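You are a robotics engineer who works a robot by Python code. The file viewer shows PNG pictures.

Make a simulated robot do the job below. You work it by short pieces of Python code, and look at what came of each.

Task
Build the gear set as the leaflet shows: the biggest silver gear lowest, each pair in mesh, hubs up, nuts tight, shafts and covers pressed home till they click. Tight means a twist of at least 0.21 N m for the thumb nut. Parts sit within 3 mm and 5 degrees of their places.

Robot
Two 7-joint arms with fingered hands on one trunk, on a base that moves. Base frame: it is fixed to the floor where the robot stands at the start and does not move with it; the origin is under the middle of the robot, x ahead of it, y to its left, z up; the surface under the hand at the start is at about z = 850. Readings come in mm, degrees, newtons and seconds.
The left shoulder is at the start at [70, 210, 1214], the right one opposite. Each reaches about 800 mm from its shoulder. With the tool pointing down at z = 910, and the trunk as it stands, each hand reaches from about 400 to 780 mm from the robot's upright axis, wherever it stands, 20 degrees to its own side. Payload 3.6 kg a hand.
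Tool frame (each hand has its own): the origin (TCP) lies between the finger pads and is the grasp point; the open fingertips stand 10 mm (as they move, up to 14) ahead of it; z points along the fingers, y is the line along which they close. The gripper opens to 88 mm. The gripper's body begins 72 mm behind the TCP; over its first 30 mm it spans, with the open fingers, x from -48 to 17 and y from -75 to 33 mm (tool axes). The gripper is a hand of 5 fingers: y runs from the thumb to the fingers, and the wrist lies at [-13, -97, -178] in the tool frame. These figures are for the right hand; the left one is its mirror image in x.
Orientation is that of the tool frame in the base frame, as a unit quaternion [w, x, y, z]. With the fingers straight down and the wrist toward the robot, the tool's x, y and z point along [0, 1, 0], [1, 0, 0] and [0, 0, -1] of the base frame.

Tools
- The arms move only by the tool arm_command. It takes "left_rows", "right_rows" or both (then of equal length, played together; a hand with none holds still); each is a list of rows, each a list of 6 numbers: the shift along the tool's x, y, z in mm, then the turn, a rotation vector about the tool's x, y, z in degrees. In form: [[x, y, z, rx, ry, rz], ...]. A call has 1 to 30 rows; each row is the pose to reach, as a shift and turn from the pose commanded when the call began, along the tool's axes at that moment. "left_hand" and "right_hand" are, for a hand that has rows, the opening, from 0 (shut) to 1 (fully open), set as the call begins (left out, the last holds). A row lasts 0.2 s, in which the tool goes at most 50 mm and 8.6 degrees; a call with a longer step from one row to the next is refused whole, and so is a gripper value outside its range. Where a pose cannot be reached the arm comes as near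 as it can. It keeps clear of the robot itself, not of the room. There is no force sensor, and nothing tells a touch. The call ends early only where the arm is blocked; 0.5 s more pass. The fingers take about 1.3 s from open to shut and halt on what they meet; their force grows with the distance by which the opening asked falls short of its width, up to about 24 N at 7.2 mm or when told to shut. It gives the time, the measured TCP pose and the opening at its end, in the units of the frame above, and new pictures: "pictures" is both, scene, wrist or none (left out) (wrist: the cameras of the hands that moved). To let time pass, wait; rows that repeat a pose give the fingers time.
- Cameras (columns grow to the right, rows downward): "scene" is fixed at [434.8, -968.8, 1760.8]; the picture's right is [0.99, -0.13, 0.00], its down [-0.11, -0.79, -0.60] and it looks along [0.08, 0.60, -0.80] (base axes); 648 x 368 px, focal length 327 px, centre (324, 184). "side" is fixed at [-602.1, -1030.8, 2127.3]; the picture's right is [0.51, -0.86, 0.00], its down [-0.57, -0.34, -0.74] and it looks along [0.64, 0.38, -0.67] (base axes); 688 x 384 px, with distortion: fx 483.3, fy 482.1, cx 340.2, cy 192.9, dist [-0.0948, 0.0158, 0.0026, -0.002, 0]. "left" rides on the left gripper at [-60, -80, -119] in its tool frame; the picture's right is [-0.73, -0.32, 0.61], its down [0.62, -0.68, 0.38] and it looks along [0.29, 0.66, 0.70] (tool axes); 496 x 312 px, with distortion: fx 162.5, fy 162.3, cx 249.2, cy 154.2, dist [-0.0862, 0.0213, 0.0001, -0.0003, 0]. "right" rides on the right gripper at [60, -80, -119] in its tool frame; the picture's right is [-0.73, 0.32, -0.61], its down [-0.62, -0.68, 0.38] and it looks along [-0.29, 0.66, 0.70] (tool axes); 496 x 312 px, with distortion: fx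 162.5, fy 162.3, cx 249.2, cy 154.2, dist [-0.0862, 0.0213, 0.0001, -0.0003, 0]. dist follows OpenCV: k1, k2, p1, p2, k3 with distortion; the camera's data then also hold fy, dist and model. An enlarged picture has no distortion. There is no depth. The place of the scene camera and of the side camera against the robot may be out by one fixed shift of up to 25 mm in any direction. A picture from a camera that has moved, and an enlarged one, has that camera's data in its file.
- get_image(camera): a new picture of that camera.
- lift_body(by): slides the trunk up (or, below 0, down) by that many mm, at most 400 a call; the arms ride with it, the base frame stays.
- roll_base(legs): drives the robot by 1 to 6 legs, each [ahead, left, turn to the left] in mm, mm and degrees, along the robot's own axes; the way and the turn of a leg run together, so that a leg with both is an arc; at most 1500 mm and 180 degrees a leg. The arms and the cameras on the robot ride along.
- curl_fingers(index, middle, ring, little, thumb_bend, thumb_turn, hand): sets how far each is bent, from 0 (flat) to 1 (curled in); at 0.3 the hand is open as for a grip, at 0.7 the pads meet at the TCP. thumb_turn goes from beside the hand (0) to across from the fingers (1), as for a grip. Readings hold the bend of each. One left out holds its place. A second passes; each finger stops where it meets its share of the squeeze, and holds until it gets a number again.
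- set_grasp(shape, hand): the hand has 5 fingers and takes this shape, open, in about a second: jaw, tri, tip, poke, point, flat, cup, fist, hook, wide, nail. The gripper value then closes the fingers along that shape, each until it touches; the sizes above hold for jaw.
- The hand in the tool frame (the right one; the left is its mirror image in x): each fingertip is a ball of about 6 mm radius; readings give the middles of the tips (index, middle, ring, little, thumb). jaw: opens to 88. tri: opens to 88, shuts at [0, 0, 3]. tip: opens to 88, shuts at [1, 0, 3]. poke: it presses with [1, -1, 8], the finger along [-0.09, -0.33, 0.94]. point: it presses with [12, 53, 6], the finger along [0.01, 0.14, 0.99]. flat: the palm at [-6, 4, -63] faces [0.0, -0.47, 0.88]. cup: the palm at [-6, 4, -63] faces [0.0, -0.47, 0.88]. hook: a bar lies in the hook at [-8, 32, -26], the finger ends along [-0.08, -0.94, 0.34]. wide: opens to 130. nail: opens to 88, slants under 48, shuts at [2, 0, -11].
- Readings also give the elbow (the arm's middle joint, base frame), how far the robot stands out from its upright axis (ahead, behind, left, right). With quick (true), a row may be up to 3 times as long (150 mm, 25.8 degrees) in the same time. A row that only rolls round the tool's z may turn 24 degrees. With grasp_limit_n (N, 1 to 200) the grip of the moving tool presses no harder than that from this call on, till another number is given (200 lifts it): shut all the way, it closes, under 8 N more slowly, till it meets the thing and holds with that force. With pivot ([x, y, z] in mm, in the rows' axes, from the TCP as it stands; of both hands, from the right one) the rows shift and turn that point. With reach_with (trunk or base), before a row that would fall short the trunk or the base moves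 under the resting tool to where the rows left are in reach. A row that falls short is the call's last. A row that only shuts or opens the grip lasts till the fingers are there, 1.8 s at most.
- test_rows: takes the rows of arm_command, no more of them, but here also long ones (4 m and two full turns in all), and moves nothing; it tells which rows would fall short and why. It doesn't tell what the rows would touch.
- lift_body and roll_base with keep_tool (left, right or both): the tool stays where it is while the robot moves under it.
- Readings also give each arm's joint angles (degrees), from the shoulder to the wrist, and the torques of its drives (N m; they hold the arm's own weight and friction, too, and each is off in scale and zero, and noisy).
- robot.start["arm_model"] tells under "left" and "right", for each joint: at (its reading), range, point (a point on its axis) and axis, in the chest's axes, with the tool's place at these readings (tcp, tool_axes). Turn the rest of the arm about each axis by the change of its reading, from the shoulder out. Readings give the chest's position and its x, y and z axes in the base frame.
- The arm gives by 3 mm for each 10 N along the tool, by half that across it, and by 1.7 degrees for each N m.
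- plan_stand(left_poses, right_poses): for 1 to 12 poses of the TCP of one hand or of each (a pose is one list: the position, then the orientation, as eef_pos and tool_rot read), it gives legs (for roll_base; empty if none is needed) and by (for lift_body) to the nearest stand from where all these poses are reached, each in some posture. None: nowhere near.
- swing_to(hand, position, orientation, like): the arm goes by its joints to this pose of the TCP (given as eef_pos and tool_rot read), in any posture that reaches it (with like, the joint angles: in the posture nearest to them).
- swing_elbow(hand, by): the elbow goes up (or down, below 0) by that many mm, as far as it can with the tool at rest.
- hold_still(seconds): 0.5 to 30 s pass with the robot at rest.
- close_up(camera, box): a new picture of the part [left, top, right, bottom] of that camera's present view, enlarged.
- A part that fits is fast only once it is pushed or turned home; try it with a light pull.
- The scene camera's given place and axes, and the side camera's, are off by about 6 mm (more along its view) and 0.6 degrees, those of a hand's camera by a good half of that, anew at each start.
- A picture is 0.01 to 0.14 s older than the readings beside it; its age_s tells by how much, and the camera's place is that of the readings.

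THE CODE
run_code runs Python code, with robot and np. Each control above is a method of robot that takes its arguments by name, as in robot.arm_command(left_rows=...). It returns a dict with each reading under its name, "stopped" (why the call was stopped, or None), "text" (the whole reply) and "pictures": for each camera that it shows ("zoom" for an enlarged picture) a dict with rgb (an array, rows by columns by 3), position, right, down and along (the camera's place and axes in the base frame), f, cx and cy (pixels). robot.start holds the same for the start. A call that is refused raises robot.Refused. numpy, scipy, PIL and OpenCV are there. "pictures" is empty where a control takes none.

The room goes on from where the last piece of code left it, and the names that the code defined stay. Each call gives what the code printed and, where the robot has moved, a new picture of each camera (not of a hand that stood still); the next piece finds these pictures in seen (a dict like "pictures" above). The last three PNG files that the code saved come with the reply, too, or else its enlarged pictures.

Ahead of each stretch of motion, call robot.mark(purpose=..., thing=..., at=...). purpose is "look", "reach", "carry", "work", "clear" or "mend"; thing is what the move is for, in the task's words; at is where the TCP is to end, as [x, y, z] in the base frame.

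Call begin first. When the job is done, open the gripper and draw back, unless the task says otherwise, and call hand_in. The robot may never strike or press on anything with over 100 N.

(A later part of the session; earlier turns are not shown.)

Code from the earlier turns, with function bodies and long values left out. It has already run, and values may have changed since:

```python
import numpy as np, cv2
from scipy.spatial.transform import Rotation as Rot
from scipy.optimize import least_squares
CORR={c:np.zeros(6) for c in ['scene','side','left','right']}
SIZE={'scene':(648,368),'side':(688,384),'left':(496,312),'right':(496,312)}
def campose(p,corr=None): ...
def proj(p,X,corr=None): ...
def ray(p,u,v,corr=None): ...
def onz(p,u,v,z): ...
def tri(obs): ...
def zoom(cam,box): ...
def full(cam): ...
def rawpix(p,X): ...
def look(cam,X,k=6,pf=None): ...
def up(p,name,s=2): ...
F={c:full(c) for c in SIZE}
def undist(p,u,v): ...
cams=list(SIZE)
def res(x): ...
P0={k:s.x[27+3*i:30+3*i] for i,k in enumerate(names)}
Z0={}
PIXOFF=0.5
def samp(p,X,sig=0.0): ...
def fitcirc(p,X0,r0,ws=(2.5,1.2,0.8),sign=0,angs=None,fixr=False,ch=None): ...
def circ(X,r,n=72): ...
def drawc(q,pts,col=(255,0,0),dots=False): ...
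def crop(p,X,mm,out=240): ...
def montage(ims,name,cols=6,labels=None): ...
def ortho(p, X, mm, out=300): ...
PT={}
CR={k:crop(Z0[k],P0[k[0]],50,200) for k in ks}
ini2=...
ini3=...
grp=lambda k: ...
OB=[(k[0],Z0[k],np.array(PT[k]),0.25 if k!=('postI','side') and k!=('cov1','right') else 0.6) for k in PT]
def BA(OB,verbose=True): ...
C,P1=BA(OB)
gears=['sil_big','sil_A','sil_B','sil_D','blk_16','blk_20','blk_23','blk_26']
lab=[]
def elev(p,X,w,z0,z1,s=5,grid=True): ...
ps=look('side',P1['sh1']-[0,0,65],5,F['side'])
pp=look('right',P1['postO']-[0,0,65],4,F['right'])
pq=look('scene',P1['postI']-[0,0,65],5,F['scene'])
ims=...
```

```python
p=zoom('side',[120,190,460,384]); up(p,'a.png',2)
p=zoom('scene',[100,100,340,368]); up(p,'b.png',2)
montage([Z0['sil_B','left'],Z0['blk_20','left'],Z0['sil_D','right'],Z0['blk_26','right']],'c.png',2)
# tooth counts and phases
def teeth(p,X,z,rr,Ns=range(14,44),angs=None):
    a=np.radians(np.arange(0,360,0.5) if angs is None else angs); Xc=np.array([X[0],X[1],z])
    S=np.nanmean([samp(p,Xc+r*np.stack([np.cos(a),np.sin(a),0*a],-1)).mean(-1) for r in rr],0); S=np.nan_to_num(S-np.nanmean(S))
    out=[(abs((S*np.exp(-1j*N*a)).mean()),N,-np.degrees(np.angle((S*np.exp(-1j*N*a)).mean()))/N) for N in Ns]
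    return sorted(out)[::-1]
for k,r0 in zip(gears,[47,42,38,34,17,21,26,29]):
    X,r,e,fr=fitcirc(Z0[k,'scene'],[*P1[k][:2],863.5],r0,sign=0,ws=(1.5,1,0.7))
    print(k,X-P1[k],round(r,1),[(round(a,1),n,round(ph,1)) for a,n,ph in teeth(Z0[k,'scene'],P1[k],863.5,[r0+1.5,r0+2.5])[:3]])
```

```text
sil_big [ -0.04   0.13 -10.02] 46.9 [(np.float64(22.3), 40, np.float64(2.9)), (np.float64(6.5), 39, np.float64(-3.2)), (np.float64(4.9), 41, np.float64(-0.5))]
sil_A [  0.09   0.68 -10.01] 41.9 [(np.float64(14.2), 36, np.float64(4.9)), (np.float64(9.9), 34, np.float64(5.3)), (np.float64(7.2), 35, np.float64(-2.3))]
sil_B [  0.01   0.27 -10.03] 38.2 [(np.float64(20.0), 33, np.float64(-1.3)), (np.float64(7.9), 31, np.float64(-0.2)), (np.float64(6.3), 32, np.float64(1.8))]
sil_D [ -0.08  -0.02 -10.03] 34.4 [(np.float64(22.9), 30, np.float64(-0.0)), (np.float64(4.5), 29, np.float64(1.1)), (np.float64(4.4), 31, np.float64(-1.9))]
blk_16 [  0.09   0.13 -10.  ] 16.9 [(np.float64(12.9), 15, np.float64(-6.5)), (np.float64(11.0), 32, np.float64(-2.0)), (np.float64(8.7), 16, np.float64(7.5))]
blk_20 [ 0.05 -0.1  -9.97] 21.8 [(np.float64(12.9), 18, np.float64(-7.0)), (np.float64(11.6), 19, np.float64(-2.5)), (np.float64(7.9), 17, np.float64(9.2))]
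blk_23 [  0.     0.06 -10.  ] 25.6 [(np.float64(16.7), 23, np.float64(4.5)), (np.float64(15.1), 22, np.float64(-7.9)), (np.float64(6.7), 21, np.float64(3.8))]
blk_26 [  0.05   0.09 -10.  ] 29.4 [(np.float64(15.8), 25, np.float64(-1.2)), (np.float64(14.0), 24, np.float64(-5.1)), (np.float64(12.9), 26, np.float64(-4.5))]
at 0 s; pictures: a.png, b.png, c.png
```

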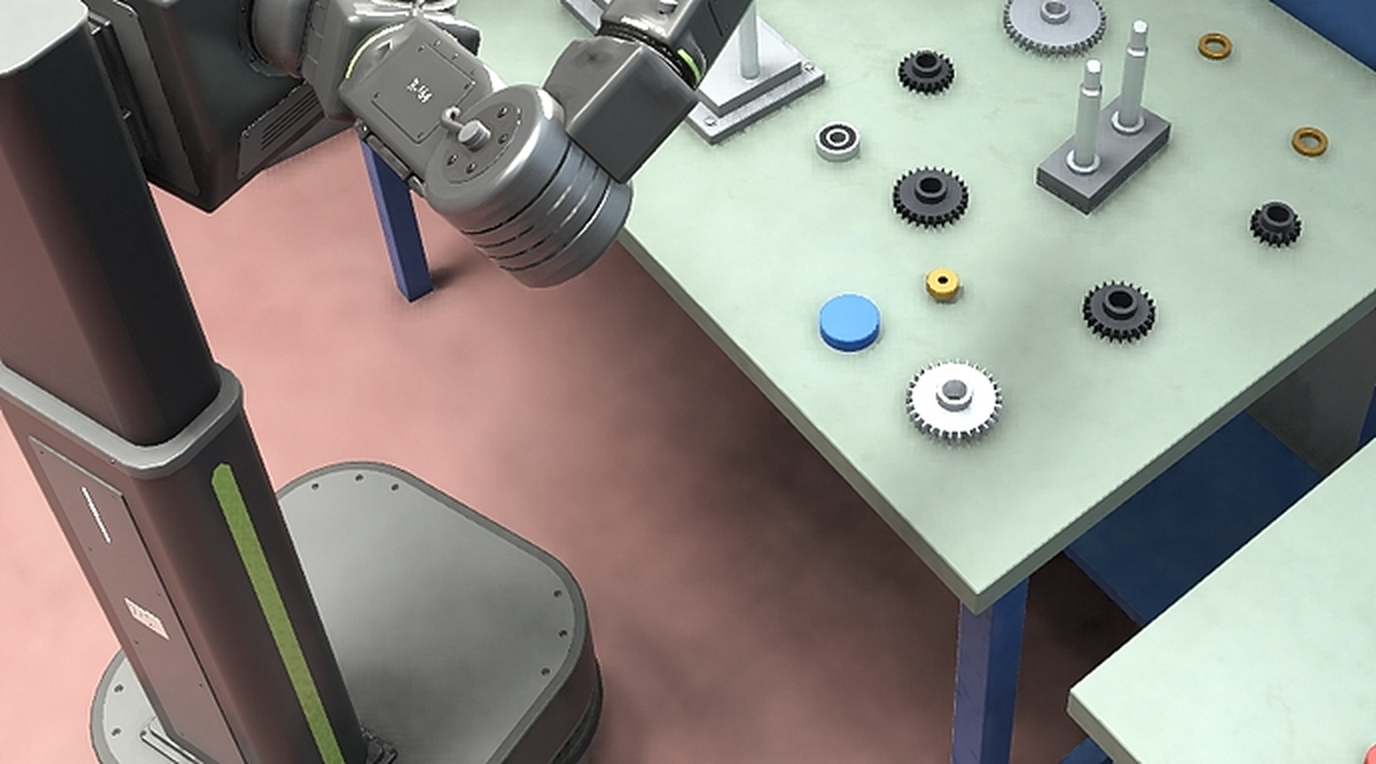

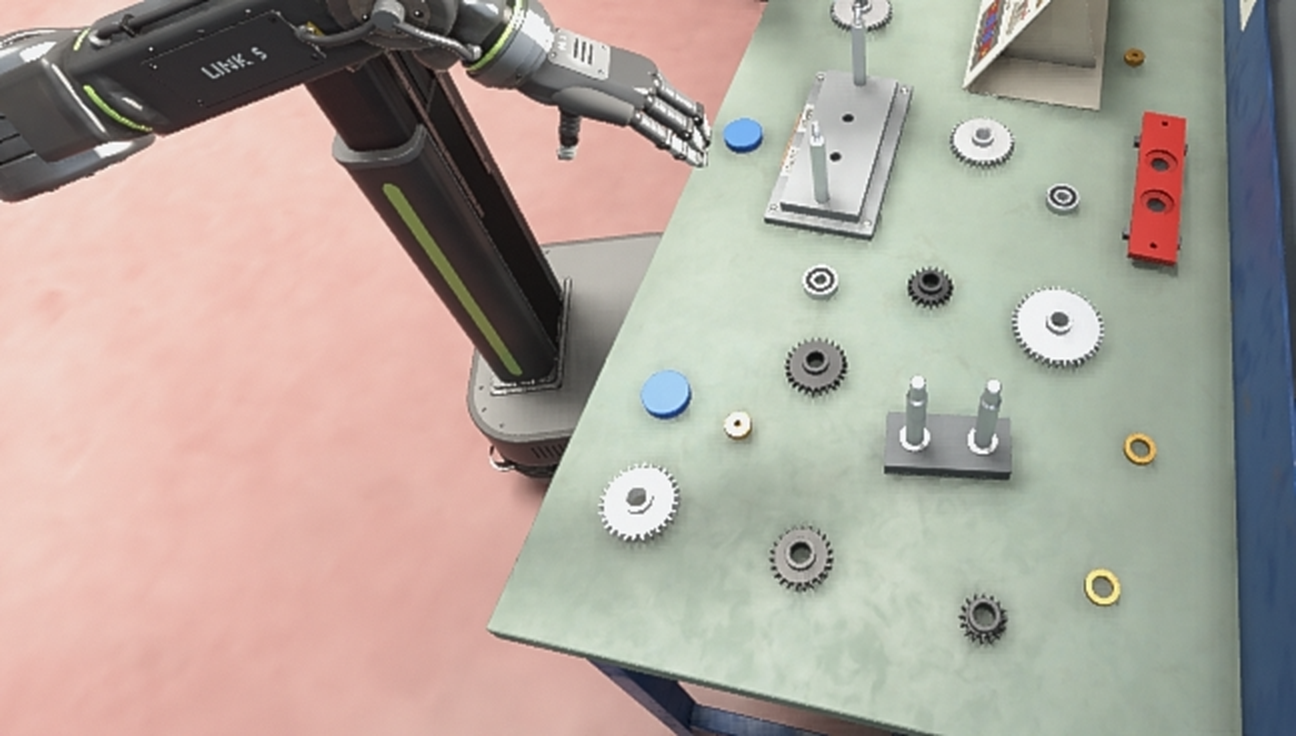

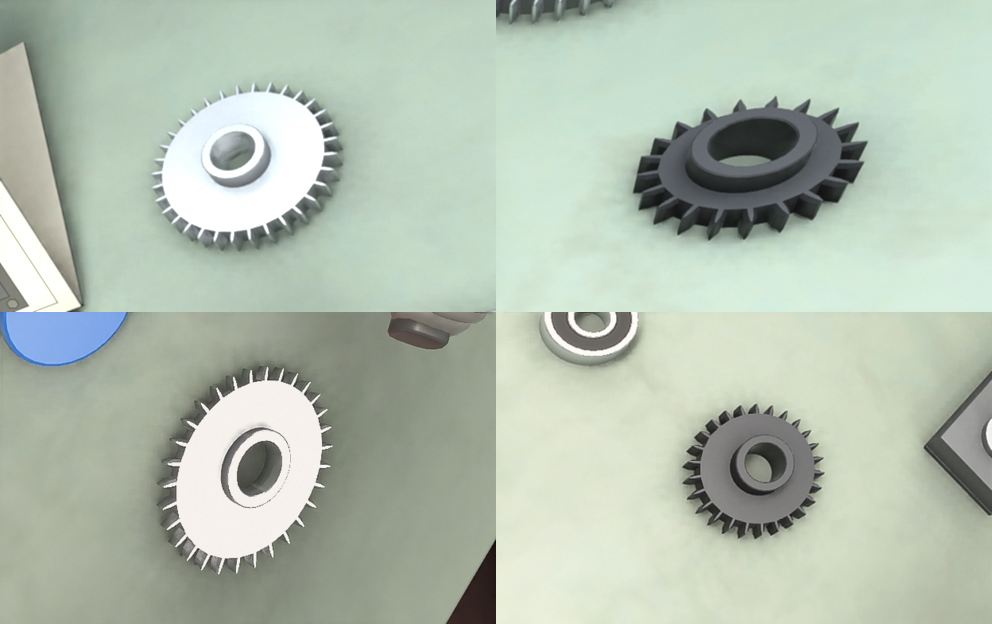

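```python
d=P1['postI']-P1['postO']; TH=np.degrees(np.arctan2(d[1],d[0]))-90; print('table heading',TH)
U=np.array([np.cos(np.radians(TH)),np.sin(np.radians(TH)),0]); V=np.array([-U[1],U[0],0]); K=np.array([0,0,1.])
uv=lambda X: np.array([np.dot(X,U),np.dot(X,V),X[2]])
pa=zoom('side',[120,190,460,384]); pb=zoom('scene',[100,100,340,368])
for nm,(a,b),zs in [('tab corner',(978,595),[851.5]),('left leg foot',(412,303),[0]),('left leg foot r',(433,292),[0]),('shelf a',(1065,553),[100,150,200,250,300]),('shelf b',(1140,622),[100,200,300])]:
    for z in zs: print(nm,z,uv(onz(pa,a/2,b/2,z)))
for nm,(a,b) in [('base fl',(370,462)),('base front',(470,507)),('base fr',(586,600)),('base back',(90,715))]:
    for z in (200,250,300): print(nm,z,onz(pa,a/2,b/2,z))
print('tab corner',uv(onz(pb,488/2,627/2,851.5)))
for nm,(a,b) in [('base back',(467,400)),('base right',(530,441)),('base left',(620,235))]:
    for z in (200,250,300): print(nm,z,onz(pb,a/2,b/2,z))
pc=zoom('scene',[345,15,425,140]); pd=zoom('side',[235,55,335,165])
for nm,(a,b) in [('leaf fr',(447,693)),('leaf br',(738,735)),('leaf bl',(770,357)),('leaf fl',(527,325)),('back wall',(1008,700)),('back wall',(1001,330))]:
    print(nm,uv(onz(pc,a/2,b/2,853)))
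print('leaf top l',uv(tri([(pc,785/2,12/2),(pd,273,36)])[0]),'top r',uv(tri([(pc,750/2,383/2),(pd,469,162)])[0]))
Xb=onz(F['scene'],422,168,872)
ZB={c:look(c,Xb,k,F[c]) for c,k in [('scene',5),('side',6),('left',5),('right',6)]}
montage([ZB[c] for c in cams],'a.png',2)
```

```text
table heading -19.48959175457395
tab corner 851.5 [ 325.68 -634.64  851.5 ]
left leg foot 0 [369.19 607.7    0.  ]
left leg foot r 0 [403.25 606.55   0.  ]
shelf a 100 [ 770.38 -343.35  100.  ]
shelf a 150 [ 745.88 -363.8   150.  ]
shelf a 200 [ 721.38 -384.25  200.  ]
shelf a 250 [ 696.88 -404.7   250.  ]
shelf a 300 [ 672.37 -425.14  300.  ]
shelf b 100 [ 774.63 -468.68  100.  ]
shelf b 200 [ 725.41 -503.37  200.  ]
shelf b 300 [ 676.2  -538.05  300.  ]
base fl 200 [226.26 185.36 200.  ]
base fl 250 [204.83 153.7  250.  ]
base fl 300 [183.4  122.05 300.  ]
base front 200 [239.96  38.44 200.  ]
base front 250 [218.18  10.61 250.  ]
base front 300 [196.39 -17.21 300.  ]
base fr 200 [ 212.89 -157.23  200.  ]
base fr 250 [ 191.81 -179.95  250.  ]
base fr 300 [ 170.73 -202.68  300.  ]
base back 200 [-176.76  221.37  200.  ]
base back 250 [-187.68  188.78  250.  ]
base back 300 [-198.6   156.18  300.  ]
tab corner [ 328.77 -631.31  851.5 ]
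base back 200 [-242.34  -95.14  200.  ]
base back 250 [-220.24 -123.25  250.  ]
base back 300 [-198.15 -151.36  300.  ]
base right 200 [-115.74 -195.69  200.  ]
base right 250 [ -97.73 -220.55  250.  ]
base right 300 [ -79.72 -245.42  300.  ]
base left 200 [ 26.95 262.23 200.  ]
base left 250 [ 40.36 222.59 250.  ]
base left 300 [ 53.76 182.95 300.  ]
leaf fr [655.21 169.63 853.  ]
leaf br [846.74 170.03 853.  ]
leaf bl [844.39 590.93 853.  ]
leaf fl [653.14 594.09 853.  ]
back wall [1019.61  239.34  853.  ]
back wall [1021.67  664.92  853.  ]
leaf top l [ 801.66  584.05 1117.73] top r [ 804.48  170.07 1116.02]
at 0 s; pictures: a.png
```

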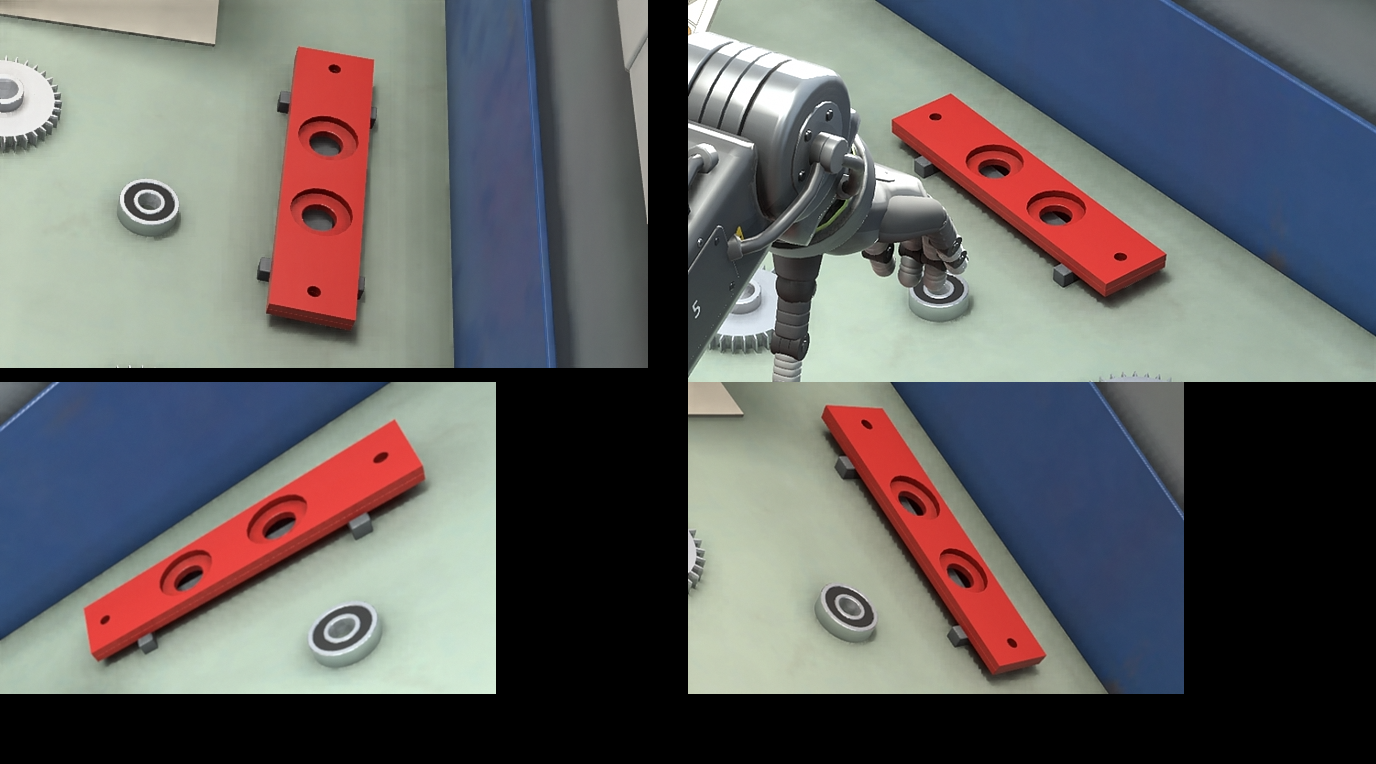

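```python
lib3=r'''
AM=robot.start['arm_model']
def fk(hand,q,pts=False):
    m=AM[hand]; R=np.eye(3); t=np.zeros(3); ax=[];pt=[]
    for i in range(7):
        a=np.array(m['axis'][i],float); a/=np.linalg.norm(a); p=np.array(m['point'][i],float)
        ax.append(R@a); pt.append(R@p+t)
        Ri=Rot.from_rotvec(a*np.radians(q[i]-m['at'][i])).as_matrix()
        t=R@(p-Ri@p)+t; R=R@Ri
    T=np.array(m['tool_axes'],float).T; Uu,_,Vt=np.linalg.svd(T); T=Uu@Vt
    P=R@np.array(m['tcp'])+t
    return (P,R@T,np.array(ax),np.array(pt)) if pts else (P,R@T)
def ik(hand,P,R,q0,it=60,center=0.15):
    rg=np.array(AM[hand]['range'],float); q=np.array(q0,float); mid=rg.mean(1); hw=(rg[:,1]-rg[:,0])/2
    for k in range(it):
        p,r,ax,pt=fk(hand,q,True); e=np.r_[P-p,200*Rot.from_matrix(R@r.T).as_rotvec()]
        J=np.r_[np.cross(ax,p-pt).T,200*ax.T]
        n=np.linalg.norm(e); es=e*min(1,60/max(n,1e-9))
        s=(q-mid)/hw; W=np.diag(1/(1+8*np.abs(s)**8)); Ji=W@J.T@np.linalg.inv(J@W@J.T+25*np.eye(6))
        dq=Ji@es+(np.eye(7)-Ji@J)@(-center*s**5*(k<it-8))
        q=np.clip(q+np.degrees(dq),rg[:,0],rg[:,1])
    p,r=fk(hand,q); err=np.linalg.norm(np.r_[P-p,200*Rot.from_matrix(R@r.T).as_rotvec()])
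    return q,err,np.minimum(q-rg[:,0],rg[:,1]-q).min()
def Rz(a): return Rot.from_euler('z',a,degrees=True).as_matrix()
RD=np.array([[0,1,0],[1,0,0],[0,0,-1.]]).T
def Rdown(yaw): return Rz(yaw)@RD      # yaw: heading of tool y in base frame
def quat(R): x,y,z,w=Rot.from_matrix(R).as_quat(); return [float(w),float(x),float(y),float(z)]
def q2R(q): return Rot.from_quat([q[1],q[2],q[3],q[0]]).as_matrix()
def W(u,v,z): return u*U+v*V+z*K
def tochest(X,R,stand):
    bx,by,hd,cz=stand; return Rz(-hd)@(np.asarray(X)-[bx,by,cz]),Rz(-hd)@R
'''
open('lib3.py','w').write(lib3); exec(lib3)
for h in ['left','right']:
    p,r,ax,pt=fk(h,AM[h]['at'],True); print(h,np.linalg.norm(pt[3]-pt[1]),np.linalg.norm(pt[5]-pt[3]),(pt[5]-p)@r,(pt[6]-p)@r,ax[6]@r,ax[5]@r)
seeds={'right':[[40,40,-40,90,60,-20,0],[60,80,-60,80,100,-40,0],[30,20,0,80,0,0,0]],'left':[[40,40,-40,90,60,-20,0],[60,40,40,80,-60,-20,0],[30,20,0,80,0,0,0],AM['left']['at']]}
for h in seeds:
    for s0 in seeds[h]:
        sg=1 if h=='left' else -1
        q,e,m=ik(h,np.array([550,sg*200,-330]),Rdown(0),s0); print(h,q,round(e,1),round(m),fk(h,q,True)[3][3])
```

```text
left 308.1654101290409 292.6643299071481 [  12.65  -96.91 -177.85] [  12.66  -63.8  -133.87] [-0.  -0.6 -0.8] [ 0.01 -0.8   0.6 ]
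right 308.2069759106695 292.669677281402 [ -12.66  -96.88 -177.8 ] [ -12.58  -63.78 -133.92] [0.  0.6 0.8] [-1.    0.03 -0.02]
right [ 64.16  50.74 -84.64 103.96  36.62 -60.72  66.17] 0.0 20 [ 264.32 -427.58  -90.63]
right [ 66.72  50.84 -87.97 103.96  37.09 -59.7   67.74] 0.0 21 [ 267.26 -427.89  -83.21]
right [ 62.52  50.62 -82.5  103.96  36.3  -61.37  65.16] 0.0 20 [ 262.43 -427.22  -95.42]
left [ 65.33  50.33 -86.06 104.05  36.62 -60.92  67.09] 0.0 20 [267.24 429.87 -89.45]
left [ 20.42 -17.53  15.29 104.08 -11.89 -81.   -18.68] 11.1 0 [ 197.55  126.73 -266.28]
left [ 63.73  50.25 -83.98 104.05  36.3  -61.56  66.11] 0.0 19 [265.39 429.58 -94.14]
left [ 70.86  50.36 -93.25 104.05  37.62 -58.69  70.5 ] 0.0 22 [273.64 429.97 -73.25]
at 0 s; pictures: none, as the robot has not moved
```

```python
P1['bridge']=Xb.copy(); P1['bridge'][2]=875
def yawrange(hand,X,stand,yaws=range(-90,151,15),marg=4):
    ok=[]; sg=1 if hand=='right' else -1
    for y in yaws:
        P,R=tochest(X,Rdown(TH+sg*y),stand)
        w=P+R@np.array([-12.6*sg,-96.9,-177.8]); dist=np.linalg.norm(w-[68,-210*sg,0])
        if dist>592 or dist<200: continue
        for s0 in ([64,50,-84,104,36,-60,66],[60,110,-50,100,100,-60,0]):
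            q,e,m=ik(hand,P,R,s0,it=30)
            if e<1 and m>marg: ok.append(y); break
    return (min(ok),max(ok),len(ok)==(max(ok)-min(ok))//15+1) if ok else None
import time; t0=time.time()
def survey(su,sv,hd,cz,keys):
    b=W(su,sv,0); st=(b[0],b[1],TH+hd,cz); print('stand',su,sv,hd,cz,st)
    for k in keys:
        X=P1[k].copy() if k not in('holeI','holeO') else P1[k]+[0,0,70]
        print('  ',k,uv(X),'R',yawrange('right',X,st),'L',yawrange('left',X,st) if uv(X)[1]>-250 else '')
survey(220,-130,0,1215,list(P1))
print(time.time()-t0)
```

```text
stand 220 -130 0 1215 (np.float64(164.02183516259737), np.float64(-195.95111020326917), np.float64(-19.48959175457395), 1215)
   blk_16 [ 782.57 -530.84  873.5 ] R (-90, 75, True) L 
   blk_20 [ 668.6  -174.56  873.47] R (-75, 150, True) L (-45, 150, True)
   blk_23 [ 601.14 -510.93  873.5 ] R (-45, 120, True) L 
   blk_26 [ 562.45 -304.34  873.5 ] R (45, 150, True) L 
   brg1 [ 539.8  -195.24  865.37] R (45, 150, True) L (15, 150, True)
   brg2 [809.98  -8.26 865.36] R (-15, 75, True) L (-60, 105, True)
   cov1 [378.13  14.37 865.32] R (75, 150, True) L None
   cov2 [ 411.38 -372.26  865.36] R (105, 150, True) L 
   holeI [516.    50.32 955.64] R (30, 150, True) L (90, 150, True)
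   holeO [515.97 -19.63 955.64] R (15, 150, True) L (105, 150, True)
   nut1 [ 500.11 -392.84  867.78] R (45, 150, True) L 
   nut2 [888.7  276.54 867.79] R None L (-60, 15, True)
   postI [ 516.1   120.43 1018.64] R (45, 135, True) L (90, 105, True)
   postO [ 516.1   -89.49 1018.64] R (-30, 150, False) L (-60, 150, False)
   sh1 [ 687.41 -375.53 1002.65] R (-30, 105, True) L 
   sh2 [ 756.57 -365.12 1002.66] R (-45, 105, True) L 
   sil_A [476.75 301.4  873.51] R None L (-30, 120, True)
   sil_B [695.72  70.15 873.53] R (0, 105, True) L (-30, 135, True)
   sil_D [ 427.09 -491.22  873.53] R (30, 135, True) L 
   sil_big [ 822.08 -197.93  873.52] R (-60, 90, True) L (-30, 75, True)
   sp1 [ 920.73 -329.17  859.1 ] R (-45, 30, True) L 
   sp2 [ 890.66 -479.28  859.09] R (-60, 30, True) L 
   bridge [927.79  27.02 875.  ] R None L (-30, 30, True)
25.98105764389038
at 0 s; pictures: none, as the robot has not moved
```

```python
survey(160,-165,-TH,1215,[k for k in P1 if k not in ('nut2','bridge')])
survey(160,-165,-TH,1280,['sp1','sp2','holeI','holeO','postI','postO','sh1','blk_26'])
```

```text
stand 160 -165 19.48959175457395 1215 (np.float64(95.78246177351409), np.float64(-208.9275472899764), np.float64(0.0), 1215)
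   blk_16 [ 782.57 -530.84  873.5 ] R (-75, 75, True) L 
   blk_20 [ 668.6  -174.56  873.47] R (-15, 150, True) L (-15, 90, True)
   blk_23 [ 601.14 -510.93  873.5 ] R (-45, 120, True) L 
   blk_26 [ 562.45 -304.34  873.5 ] R (45, 150, True) L 
   brg1 [ 539.8  -195.24  865.37] R (45, 150, True) L (0, 150, True)
   brg2 [809.98  -8.26 865.36] R (-30, 75, True) L (-15, 15, True)
   cov1 [378.13  14.37 865.32] R (60, 150, True) L (75, 150, True)
   cov2 [ 411.38 -372.26  865.36] R (105, 150, True) L 
   holeI [516.    50.32 955.64] R (-15, 150, True) L (-90, 135, True)
   holeO [515.97 -19.63 955.64] R (-45, 150, True) L (-75, 150, True)
   nut1 [ 500.11 -392.84  867.78] R (45, 150, True) L 
   postI [ 516.1   120.43 1018.64] R (15, 150, True) L (-90, 120, True)
   postO [ 516.1   -89.49 1018.64] R (-60, 150, False) L (-60, 150, True)
   sh1 [ 687.41 -375.53 1002.65] R (-75, 105, False) L 
   sh2 [ 756.57 -365.12 1002.66] R (-15, 105, True) L 
   sil_A [476.75 301.4  873.51] R None L (-60, 90, True)
   sil_B [695.72  70.15 873.53] R (-15, 120, True) L (-75, 90, True)
   sil_D [ 427.09 -491.22  873.53] R (30, 150, True) L 
   sil_big [ 822.08 -197.93  873.52] R (-60, 105, True) L None
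   sp1 [ 920.73 -329.17  859.1 ] R (-45, 30, True) L 
   sp2 [ 890.66 -479.28  859.09] R (-75, 30, True) L 
stand 160 -165 19.48959175457395 1280 (np.float64(95.78246177351409), np.float64(-208.9275472899764), np.float64(0.0), 1280)
   sp1 [ 920.73 -329.17  859.1 ] R (-30, 15, True) L 
   sp2 [ 890.66 -479.28  859.09] R (-45, 15, True) L 
   holeI [516.    50.32 955.64] R (0, 150, True) L (-75, 150, False)
   holeO [515.97 -19.63 955.64] R (-30, 150, True) L (-60, 150, True)
   postI [ 516.1   120.43 1018.64] R (15, 150, True) L (-90, 120, True)
   postO [ 516.1   -89.49 1018.64] R (-15, 150, False) L (-60, 150, True)
   sh1 [ 687.41 -375.53 1002.65] R (-15, 120, True) L 
   blk_26 [ 562.45 -304.34  873.5 ] R (0, 150, True) L
at 0 s; pictures: none, as the robot has not moved
```

```python
lib4=r'''
CMD={}; LAST={}; LOG=[]
def pose(r,h): return np.array(r[h+'_eef_pos'],float),q2R(r[h+'_tool_rot'])
def yawof(R): return np.degrees(np.arctan2(R[1,1],R[0,1]))-TH
def tiltof(R): return np.degrees([np.dot(R[:,2],U),np.dot(R[:,2],V)])
def Ry_(y): return Rdown(TH+y)
def keep(r):
    LAST.clear(); LAST.update({k:v for k,v in r.items() if k!='pictures'}); return r
def sync(h): CMD[h]=pose(LAST,h)
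def rep(h):
    P,R=pose(LAST,h); e=P-CMD[h][0]; er=np.degrees(Rot.from_matrix(R@CMD[h][1].T).as_rotvec())
    print(h,'t',LAST['time'],'uvz',uv(P),'yaw %.2f'%yawof(R),'tilt',tiltof(R),'| meas-cmd',uv(e),uv(er),'gap',LAST[h+'_finger_gap'],'q',np.round(LAST[h+'_joint angles']).astype(int),'' if not LAST['stopped'] else 'STOP: '+str(LAST['stopped']))
def path(start,wps,v=45,w=7.5,blend=40,acc=0.3,dec=0.22,v0=0.25,v1=0.12,n=None):
    pts=[start]+[(np.array(p,float),R) for p,R in wps]
    R0=start[1]; X=[np.r_[p,0,0,0] for p,R in pts]
    for i in range(1,len(pts)): X[i][3:]=X[i-1][3:]+np.degrees(Rot.from_matrix(pts[i][1]@pts[i-1][1].T).as_rotvec())
    X=np.array(X); L=lambda a,b: max(np.linalg.norm((a-b)[:3]),np.linalg.norm((a-b)[3:])*v/w,1e-6)
    bl=blend if np.ndim(blend) else [blend]*len(pts); D=[X[0]]
    for i in range(1,len(X)-1):
        la,lb=L(X[i],X[i-1]),L(X[i],X[i+1]); ba=min(bl[i-1],la*(0.5 if i>1 else 0.8)); bb=min(bl[i-1]*2.5,lb*(0.5 if i<len(X)-2 else 0.8)) if lb>la else min(bl[i-1],lb*(0.5 if i<len(X)-2 else 0.8))
        if la>lb: ba=min(bl[i-1]*2.5,la*(0.5 if i>1 else 0.8))
        a=X[i]+(X[i-1]-X[i])*ba/la; b=X[i]+(X[i+1]-X[i])*bb/lb
        D+=[(1-t)**2*a+2*t*(1-t)*X[i]+t*t*b for t in np.linspace(0,1,25)]
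    D.append(X[-1]); D=np.array(D); s=np.r_[0,np.cumsum([L(D[i],D[i-1]) for i in range(1,len(D))])]/v; S=s[-1]
    m=n or 1
    while True:
        i=np.arange(m); st=np.minimum(1,np.minimum(v0+acc*i,v1+dec*i[::-1]))
        if st.sum()>=S or n: break
        m+=1
    c=np.cumsum(st)/st.sum()*S; Y=np.stack([np.interp(c,s,D[:,j]) for j in range(6)],1)
    Rf=Rot.from_rotvec(np.radians(X[-1][3:])).as_matrix()@R0; fix=Rot.from_matrix(pts[-1][1]@Rf.T).as_rotvec()
    return [(y[:3],Rot.from_rotvec(fix*ci/S).as_matrix()@Rot.from_rotvec(np.radians(y[3:])).as_matrix()@R0) for y,ci in zip(Y,c)]
def torows(h,poses):
    P0_,R0=CMD[h]
    return [[float(x) for x in np.r_[R0.T@(p-P0_),np.degrees(Rot.from_matrix(R0.T@R).as_rotvec())]] for p,R in poses]
def test(**pl):
    r=robot.test_rows(**{h+'_rows':torows(h,p) for h,p in pl.items()}); print('test:',r['text'][:600]); return r
def play(left=None,right=None,lh=None,rh=None,quiet=False,**kw):
    pl={h:p for h,p in (('left',left),('right',right)) if p}; n=max(len(p) for p in pl.values())
    pl={h:p+[p[-1]]*(n-len(p)) for h,p in pl.items()}
    for i in range(0,n,30):
        a={h+'_rows':torows(h,p[i:i+30]) for h,p in pl.items()}
        if lh is not None and i==0: a['left_hand']=float(lh)
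        if rh is not None and i==0: a['right_hand']=float(rh)
        r=keep(robot.arm_command(**a,**kw))
        for h,p in pl.items(): CMD[h]=p[i:i+30][-1]; LOG.append((h,CMD[h],pose(r,h)))
        if r['stopped']:
            print(r['text'][:500]); [rep(h) for h in pl]; raise RuntimeError('stopped')
    if not quiet: [rep(h) for h in pl]
    return r
def go(h,wps,op=None,quiet=False,lim=None,**kw):
    a={h:path(CMD[h],wps,**kw),h[0]+'h':op}
    if lim: a['grasp_limit_n']=lim
    return play(quiet=quiet,**a)
def grip(h,op,lim=None,quiet=False):
    a={h:[CMD[h]],h[0]+'h':op}
    if lim: a['grasp_limit_n']=lim
    return play(quiet=quiet,**a)
def tips(h): return np.array(LAST[h+'_fingertips'])
def mark(pu,th,at): robot.mark(purpose=pu,thing=th,at=[float(x) for x in at])
'''
open('lib4.py','w').write(lib4); exec(lib4)
keep(robot.start); print(robot.start['right_tool_rot'],robot.start['right_eef_pos'])
mark('reach','shaft',np.array(robot.start['right_eef_pos'])+[95,-210,0])
r=keep(robot.roll_base(legs=[[95,-210,0]])); print(r['text'])
```

```text
[-0.001, 0.707, 0.707, 0.001] [313.4, -474.8, 1236.3]
time: 2.2
left_eef_pos: [585.5, -281.5, 1153.0]
left_tool_rot: [-0.003, 0.709, 0.706, 0.0]
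left_finger_gap: 87.7
left_shape: jaw
left_bend: [0.3, 0.3, 0.3, 0.3, 0.3, 0.97]
left_fingertips: [[-5.1, 49.1, 2.0], [8.9, 49.8, 3.3], [22.9, 49.9, 0.1], [35.9, 47.4, -15.9], [0.4, -49.5, 1.0]]
left_joint angles: [118.8, 9.2, -99.3, 98.4, 80.4, -80.9, 90.6]
left_joint torques: [12.81, 3.75, 3.71, -3.18, -0.64, -0.03, 0.09]
left_elbow: [435.0, 21.4, 1359.3]
right_eef_pos: [405.0, -685.2, 1236.3]
right_tool_rot: [-0.003, 0.707, 0.707, 0.0]
right_finger_gap: 87.7
right_shape: jaw
right_bend: [0.3, 0.3, 0.3, 0.3, 0.3, 0.97]
right_fingertips: [[4.9, 48.6, 1.5], [-8.8, 49.8, 2.9], [-22.8, 50.2, 0.0], [-36.2, 48.4, -15.8], [0.9, -49.8, 0.8]]
right_joint angles: [60.0, 125.5, -36.1, 114.9, 117.4, -70.2, 2.0]
right_joint torques: [0.84, 8.57, 6.06, -2.83, 0.05, 0.52, 0.04]
right_elbow: [31.2, -676.6, 1318.5]
trunk travel left (down, up): [-750.0, 190.0]
robot x, y, heading: [93.8, -205.4, -0.3]
stands out: [556.0, 267.0, 281.0, 557.0]
chest position: [95.4, -210.5, 1214.0]
chest axes: [[1.0, -0.0032, -0.0023], [0.0032, 1.0, 0.0031], [0.0023, -0.0031, 1.0]]
at 2 s; pictures: scene, right, left, side
```

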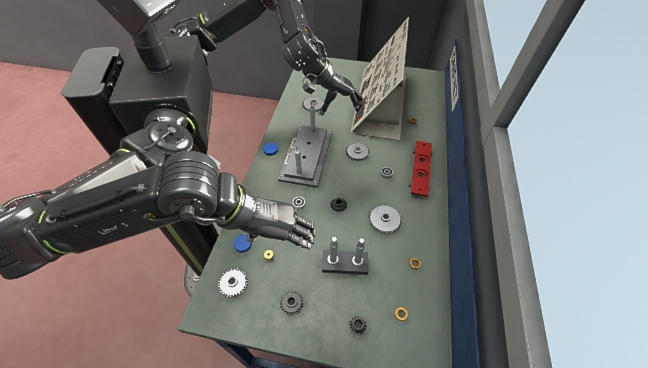

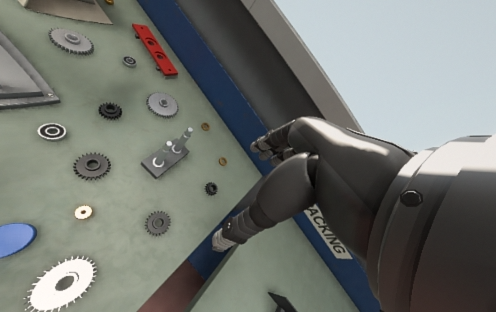

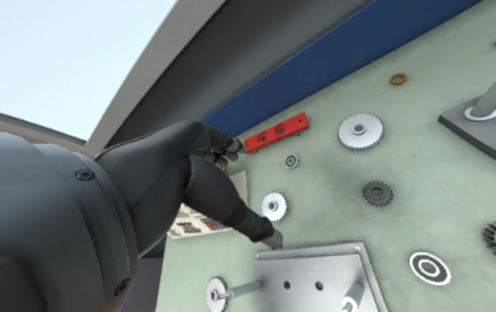

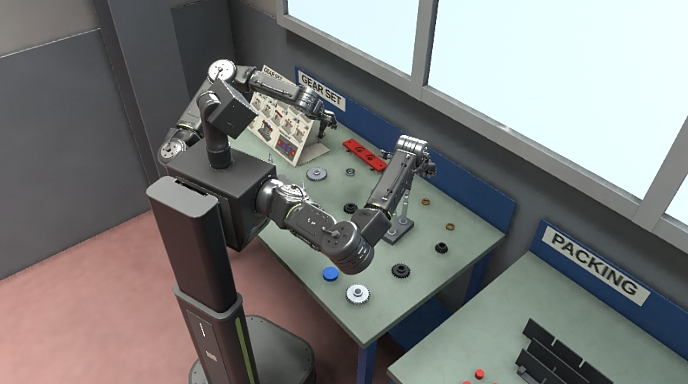

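```python
lib5=r'''
SPEC={'hole':(8,1),'brg':(17.7,1),'cov':(25.1,-1),'nut':(4.15,1),'gear':(10.65,1),'sp':(10.7,0),'post':(3.1,-1),'sh':(6.2,-1)}
SHOT=[0]; STAND=[1]
def visible(pf,X):
    o,R=campose(pf); Y=(X-o)@R
    if Y[2]<20 or np.hypot(Y[0],Y[1])/Y[2]>2.1: return False
    u,v=rawpix(pf,X); Wd,H=SIZE[pf['cam']]; return 6<u<Wd-6 and 6<v<H-6
def findc(p,X,r,sg,rng=5):
    # coarse search for a circle of known radius, then a fit
    a=np.radians(np.arange(0,360,10)); D=np.stack([np.cos(a),np.sin(a),0*a],-1)
    g=np.arange(-rng,rng+.01,0.5); O=np.stack([*np.meshgrid(g,g),np.zeros((len(g),len(g)))],-1).reshape(-1,1,3)+X
    d=samp(p,O+D*(r+0.6),0.7)-samp(p,O+D*(r-0.6),0.7); d=np.nan_to_num(d)
    sc=np.sqrt(np.linalg.norm(d,axis=-1)).mean(1) if sg==0 else (np.sign(d.mean(-1))*sg*np.sqrt(np.abs(d.mean(-1)))).mean(1)
    return fitcirc(p,O[sc.argmax(),0],r,sign=sg,ws=(0.9,0.6))
def observe(cam,keys,add=True,show=None,rng=5):
    pf=full(cam); SHOT[0]+=1; ims=[];lab=[];out={}
    for k in keys:
        X=P1[k]
        if not visible(pf,X): continue
        r0,sg=SPEC[grp(k)]; dist=np.linalg.norm(X-campose(pf)[0]); p=look(cam,X,min(6,max(2,dist*0.9/(2*r0+16))),pf); p['shot']=SHOT[0]; p['stand']=STAND[0]
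        Y,r,e,fr=findc(p,X,r0,sg,rng); ok=fr>0.72 and abs(r-r0)<0.45
        print('  ',cam,k,'d_uv',uv(Y-X)[:2],'r %.2f q %.2f dist %.0f'%(r,fr,dist),'' if ok else 'REJ')
        if ok:
            out[k]=(p,proj(p,Y))
            if add: q={a:b for a,b in p.items() if a!='rgb'}; OB.append((k,q,proj(p,Y),max(0.1,dist/2200)))
        ims.append(drawc(crop(p,Y,r0*4,160),circ(Y,r,24),dots=1)); lab.append(k)
    if show and ims: montage(ims,show,8,lab)
    return out
def BA2(verbose=True,sp=0.4,sr=0.08):
    names=sorted(set(o[0] for o in OB)); G=sorted(set(grp(k) for k in names)); n=len(names)
    hand=lambda p: p['cam'] in('left','right')
    shots=sorted(set((p.get('shot',0),p['cam']) for _,p,_,_ in OB if hand(p))); m=len(shots); ns=STAND[0]
    ix=np.cumsum([0,24,3,3*n,len(G),6*m,3*ns])
    unpack=lambda x:(x[:24].reshape(4,6),x[24:27],x[27:ix[3]].reshape(-1,3),x[ix[3]:ix[4]],x[ix[4]:ix[5]].reshape(-1,6),x[ix[5]:].reshape(-1,3))
    ci=np.array([cams.index(p['cam']) for _,p,_,_ in OB]); pi=np.array([names.index(o[0]) for o in OB])
    si=np.array([shots.index((p.get('shot',0),p['cam'])) if hand(p) else m for _,p,_,_ in OB]); ti=np.array([p.get('stand',0) if hand(p) else 0 for _,p,_,_ in OB])
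    O0=np.array([campose(p,np.zeros(6))[0] for _,p,_,_ in OB]); R0=np.array([campose(p,np.zeros(6))[1] for _,p,_,_ in OB])
    nn=np.array([[(q[0]-p['cx'])/p['f'],(q[1]-p['cy'])/p['f'],1] for _,p,q,_ in OB]); nn/=np.linalg.norm(nn,axis=1)[:,None]; sg=np.array([o[3] for o in OB])
    e1=np.cross(nn,[0,1,0]); e1/=np.linalg.norm(e1,axis=1)[:,None]; e2=np.cross(nn,e1); gi=[G.index(grp(k)) for k in names]
    def res(x,det=False):
        C,S,P,zg,E,T=unpack(x); c=C[ci]+np.r_[E,np.zeros((1,6))][si]
        # the world is that of the present stand
        Ta=np.r_[T,np.zeros((1,3))][np.where([hand(o[1]) for o in OB],ti,ns)]; X=P[pi]; X=X+np.c_[Ta[:,0]-np.radians(Ta[:,2])*(X[:,1]+158),Ta[:,1]+np.radians(Ta[:,2])*(X[:,0]-492),0*Ta[:,0]]
        Y=Rot.from_rotvec(np.radians(c[:,3:])).inv().apply(np.einsum('ni,nij->nj',X-O0,R0)-c[:,:3])
        r=np.c_[(Y*e1).sum(1),(Y*e2).sum(1)]/sg[:,None]
        if det: return r*sg[:,None]
        r=list((r/np.sqrt(np.sqrt(1+(r/2)**2))).ravel())
        for i,cn in enumerate(cams):
            R=np.array([F[cn]['right'],F[cn]['down'],F[cn]['along']]).T
            r+=(list((C[i,:3]-R.T@S)/[3.5,3.5,6])+list(C[i,3:]/0.4)) if i<2 else (list(C[i,:3]/[2,2,3])+list(C[i,3:]/0.25))
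        r+=list(S/15)+list((P[:,2]-zg[gi])/0.1)+list((E/[sp,sp,sp,sr,sr,sr]).ravel())+list((T/[2,2,0.3]).ravel())
        r+=[(np.linalg.norm(P[names.index('postI')]-P[names.index('postO')])-210)/0.1,(np.linalg.norm(P[names.index('holeI')]-P[names.index('holeO')])-70)/0.1]
        return np.array(r)
    x0=np.r_[np.concatenate([CORR[c] for c in cams]),[7,2,-10],np.concatenate([P1[k] for k in names]),[P1[names[gi.index(j)]][2] for j in range(len(G))],np.zeros(6*m+3*ns)]
    s=least_squares(res,x0,x_scale='jac'); C,S,P,zg,E,T=unpack(s.x); sd=unpack(np.sqrt(np.diag(np.linalg.inv(s.jac.T@s.jac))))
    for i,c in enumerate(cams): CORR[c]=C[i].copy()
    for i,k in enumerate(names): P1[k]=P[i].copy()
    if verbose:
        print('cost',round(s.cost,1),'dof',len(s.fun)-len(x0)); print(np.c_[C,sd[0]][2:]); print('stands',T.ravel(),'z',dict(zip(G,zg.round(2).tolist()))); print('shot rms',np.sqrt((E**2).mean(0)),'last',E[-1])
        print('holeI',uv(P1['holeI']),sd[2][names.index('holeI')],'holeO',uv(P1['holeO']))
        for o,e in zip(OB,res(s.x,True)):
            if np.abs(e).max()>3*o[3]: print('res',o[0],o[1]['cam'],o[1].get('shot'),e)
    return dict(zip(shots,E))
'''
open('lib5.py','w').write(lib5); exec(lib5)
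FE=[k for k in P1 if k!='bridge']
observe('left',FE,show='b.png'); observe('right',FE,show='c.png')
E=BA2()
p=zoom('side',[238,105,318,168]); up(p,'a.png',1.6)
```

```text
left blk_20 d_uv [0.44 0.21] r 10.78 q 1.00 dist 408 
   left brg1 d_uv [ 0.25 -0.08] r 17.79 q 1.00 dist 413 
   left brg2 d_uv [0.29 0.47] r 17.57 q 1.00 dist 486 
   left holeI d_uv [ 0.18 -0.31] r 7.78 q 1.00 dist 443 
   left holeO d_uv [ 0.22 -0.15] r 7.89 q 1.00 dist 416 
   left nut2 d_uv [-0.63 -0.35] r 3.93 q 0.91 dist 662 
   left postI d_uv [2.1  6.33] r 2.96 q 0.56 dist 380 REJ
   left sil_A d_uv [ 0.22 -1.94] r 10.14 q 0.86 dist 615 REJ
   left sil_B d_uv [-0.17  0.13] r 10.61 q 1.00 dist 470 
   left sil_big d_uv [0.79 0.44] r 10.70 q 1.00 dist 466 
   left sp1 d_uv [ 1.42 -0.07] r 10.34 q 0.71 dist 560 REJ
   right blk_16 d_uv [-0.1   0.02] r 10.78 q 0.98 dist 551 
   right blk_20 d_uv [1.21 1.05] r 10.69 q 0.79 dist 589 
   right blk_23 d_uv [0.15 0.4 ] r 10.80 q 1.00 dist 489 
   right blk_26 d_uv [0.57 1.03] r 10.79 q 1.00 dist 514 
   right brg1 d_uv [0.67 1.35] r 17.83 q 0.88 dist 566 
   right brg2 d_uv [1.97 1.47] r 17.55 q 0.87 dist 740 
   right nut1 d_uv [0.13 0.84] r 4.25 q 1.00 dist 494 
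   right sh1 d_uv [0.64 0.54] r 6.08 q 1.00 dist 404 
   right sh2 d_uv [0.95 0.59] r 5.99 q 1.00 dist 440 
   right sil_B d_uv [1.69 1.73] r 10.34 q 0.84 dist 752 
   right sil_D d_uv [-0.28  0.75] r 10.71 q 0.91 dist 489 
   right sil_big d_uv [1.61 0.82] r 10.62 q 0.84 dist 635 
   right sp1 d_uv [1.   0.17] r 10.31 q 0.80 dist 656 
   right sp2 d_uv [ 0.85 -0.03] r 10.46 q 0.89 dist 620 
cost 16.0 dof 120
[[-0.06  0.59 -1.81  0.11 -0.29 -0.03  1.49  1.51  2.01  0.11  0.09  0.11]
 [ 0.32 -0.31  1.68  0.08  0.24  0.1   1.51  1.48  2.01  0.1   0.09  0.11]]
stands [ 0.05 -0.48  0.02] z {'brg': 865.4, 'cov': 865.1, 'gear': 873.44, 'hole': 885.51, 'nut': 867.75, 'post': 1018.71, 'sh': 1002.73, 'sp': 859.06}
shot rms [0.13 0.07 0.14 0.01 0.02 0.06] last [-0.18  0.09  0.21  0.01 -0.01 -0.05]
holeI [516.18  51.01 885.51] [1.96 1.6  1.89] holeO [516.14 -18.98 885.51]
at 2 s; pictures: b.png, c.png, a.png
```

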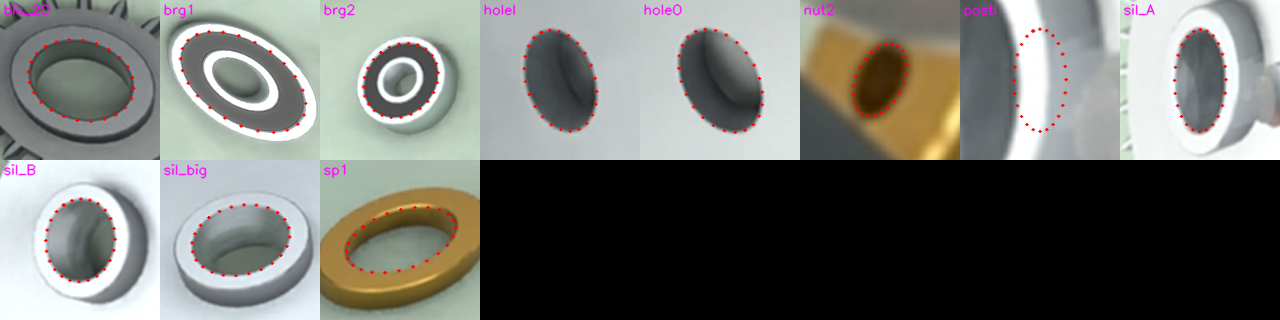

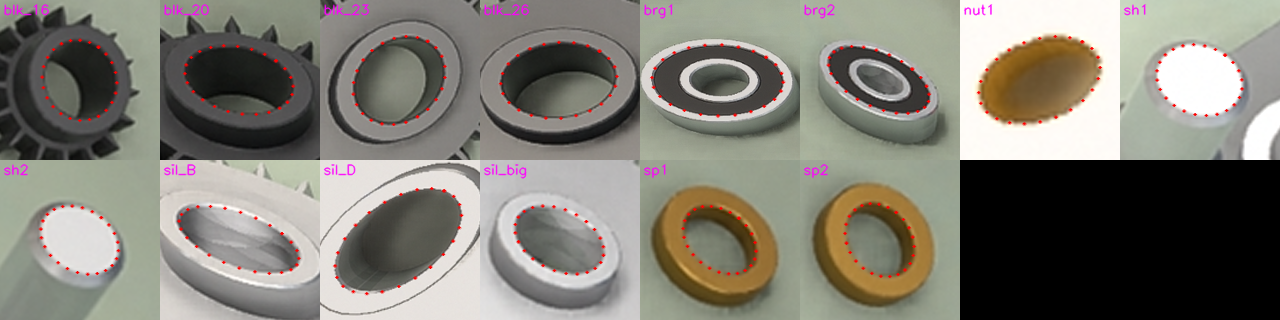

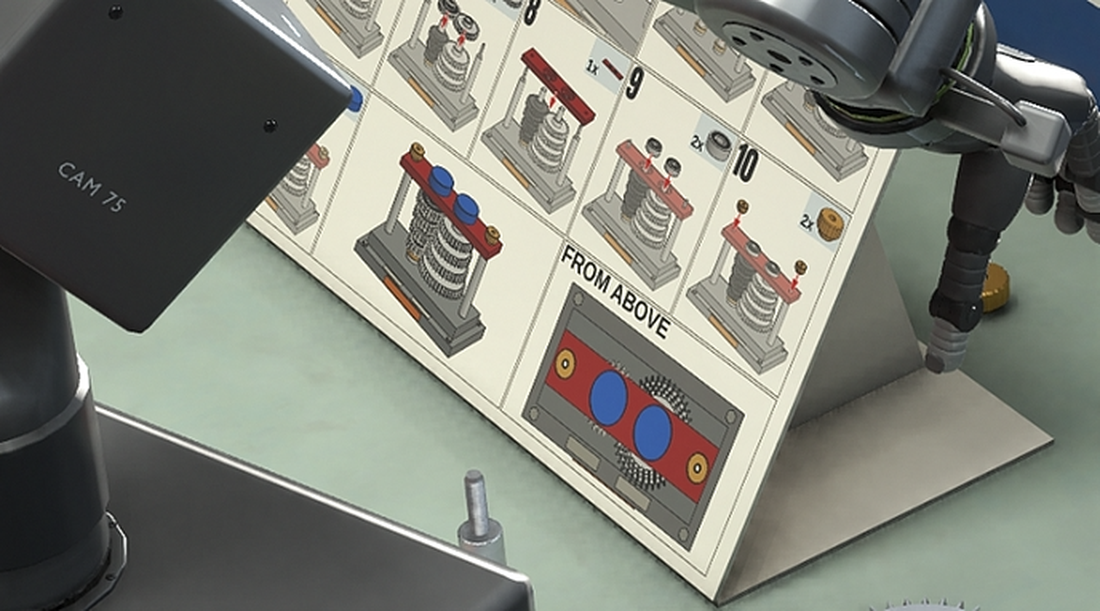

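```python
sync('left'); sync('right')
pl=path(CMD['left'],[(W(500,230,1120),Ry_(-35)),(np.r_[P1['sil_A'][:2],990],Ry_(-45))],n=14)
pr=path(CMD['right'],[(P1['sh2']+[0,0,110],Ry_(45)),(P1['sh2']+[0,0,40],Ry_(45))],n=14)
test(left=pl,right=pr)
print(np.abs(np.diff(np.array(torows('left',pl)),axis=0)).max(0))
```

```text
test: every row is in reach
left fingertips at the last pose, as now bent (base frame): [[564.0, 82.0, 988.0], [577.0, 87.0, 987.0], [590.0, 93.0, 990.0], [601.0, 101.0, 1006.0], [526.0, 173.0, 989.0]]
right fingertips at the last pose, as now bent (base frame): [[634.0, -569.0, 1042.0], [641.0, -581.0, 1041.0], [647.0, -594.0, 1044.0], [650.0, -606.0, 1060.0], [546.0, -616.0, 1043.0]]
[45.1   5.27 37.52  0.04  0.02  7.39]
at 2 s; pictures: scene, side
```

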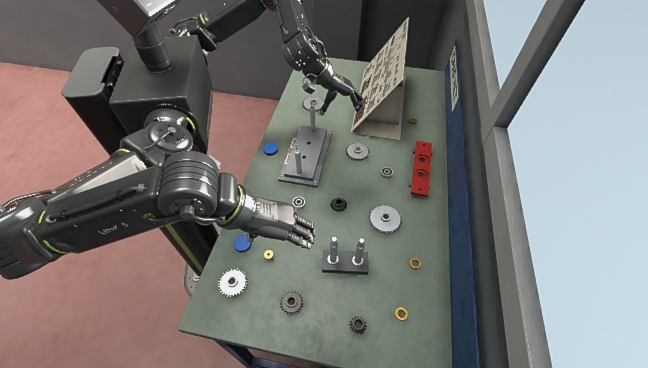

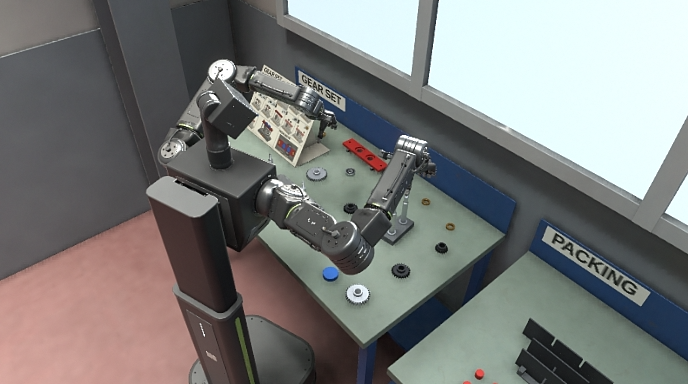

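```python
mark('reach','shaft',P1['sh2']+[0,0,40])
r=keep(robot.set_grasp(shape='tri',hand='right')); print(tips('right'),LAST['right_bend'])
pl=path(CMD['left'],[(W(500,230,1120),Ry_(-35)),(np.r_[P1['sil_A'][:2],990],Ry_(-45))],n=15)
pr=path(CMD['right'],[(P1['sh2']+[0,0,110],Ry_(45)),(P1['sh2']+[0,0,40],Ry_(45))],n=15)
r=play(left=pl,right=pr,rh=0.48); print(tips('right'),LAST['right_bend'],LAST['chest position'])
```

```text
[[  6.6  49.2   2.2]
 [ -7.2  50.    3.4]
 [-20.6  -5.7 -43.5]
 [-30.6  -8.5 -47.1]
 [  0.9 -49.8   0.8]] [0.31, 0.3, 0.93, 0.92, 0.3, 0.97]
left t 7.4 uvz [473.94 304.57 990.  ] yaw -44.97 tilt [ 0.09 -0.35] | meas-cmd [-2.92  2.43  0.  ] [-0.35 -0.09  0.03] gap 87.7 q [ 100   82 -110  103  119  -55  -54] 
right t 7.4 uvz [ 755.51 -362.72 1042.8 ] yaw 44.65 tilt [ 0.06 -0.25] | meas-cmd [-1.33  1.79  0.07] [-0.25 -0.06 -0.35] gap 41.5 q [ 38  79 -29 104  87 -64  -6] 
[[  7.2  27.5   2.8]
 [ -7.   27.7   3.8]
 [-21.1  -5.9 -46.4]
 [-30.8  -7.1 -51.9]
 [  0.  -28.    1.9]] [0.51, 0.51, 0.95, 0.96, 0.5, 1.0] [95.9, -207.3, 1212.6]
at 7 s; pictures: scene, right, left, side
```

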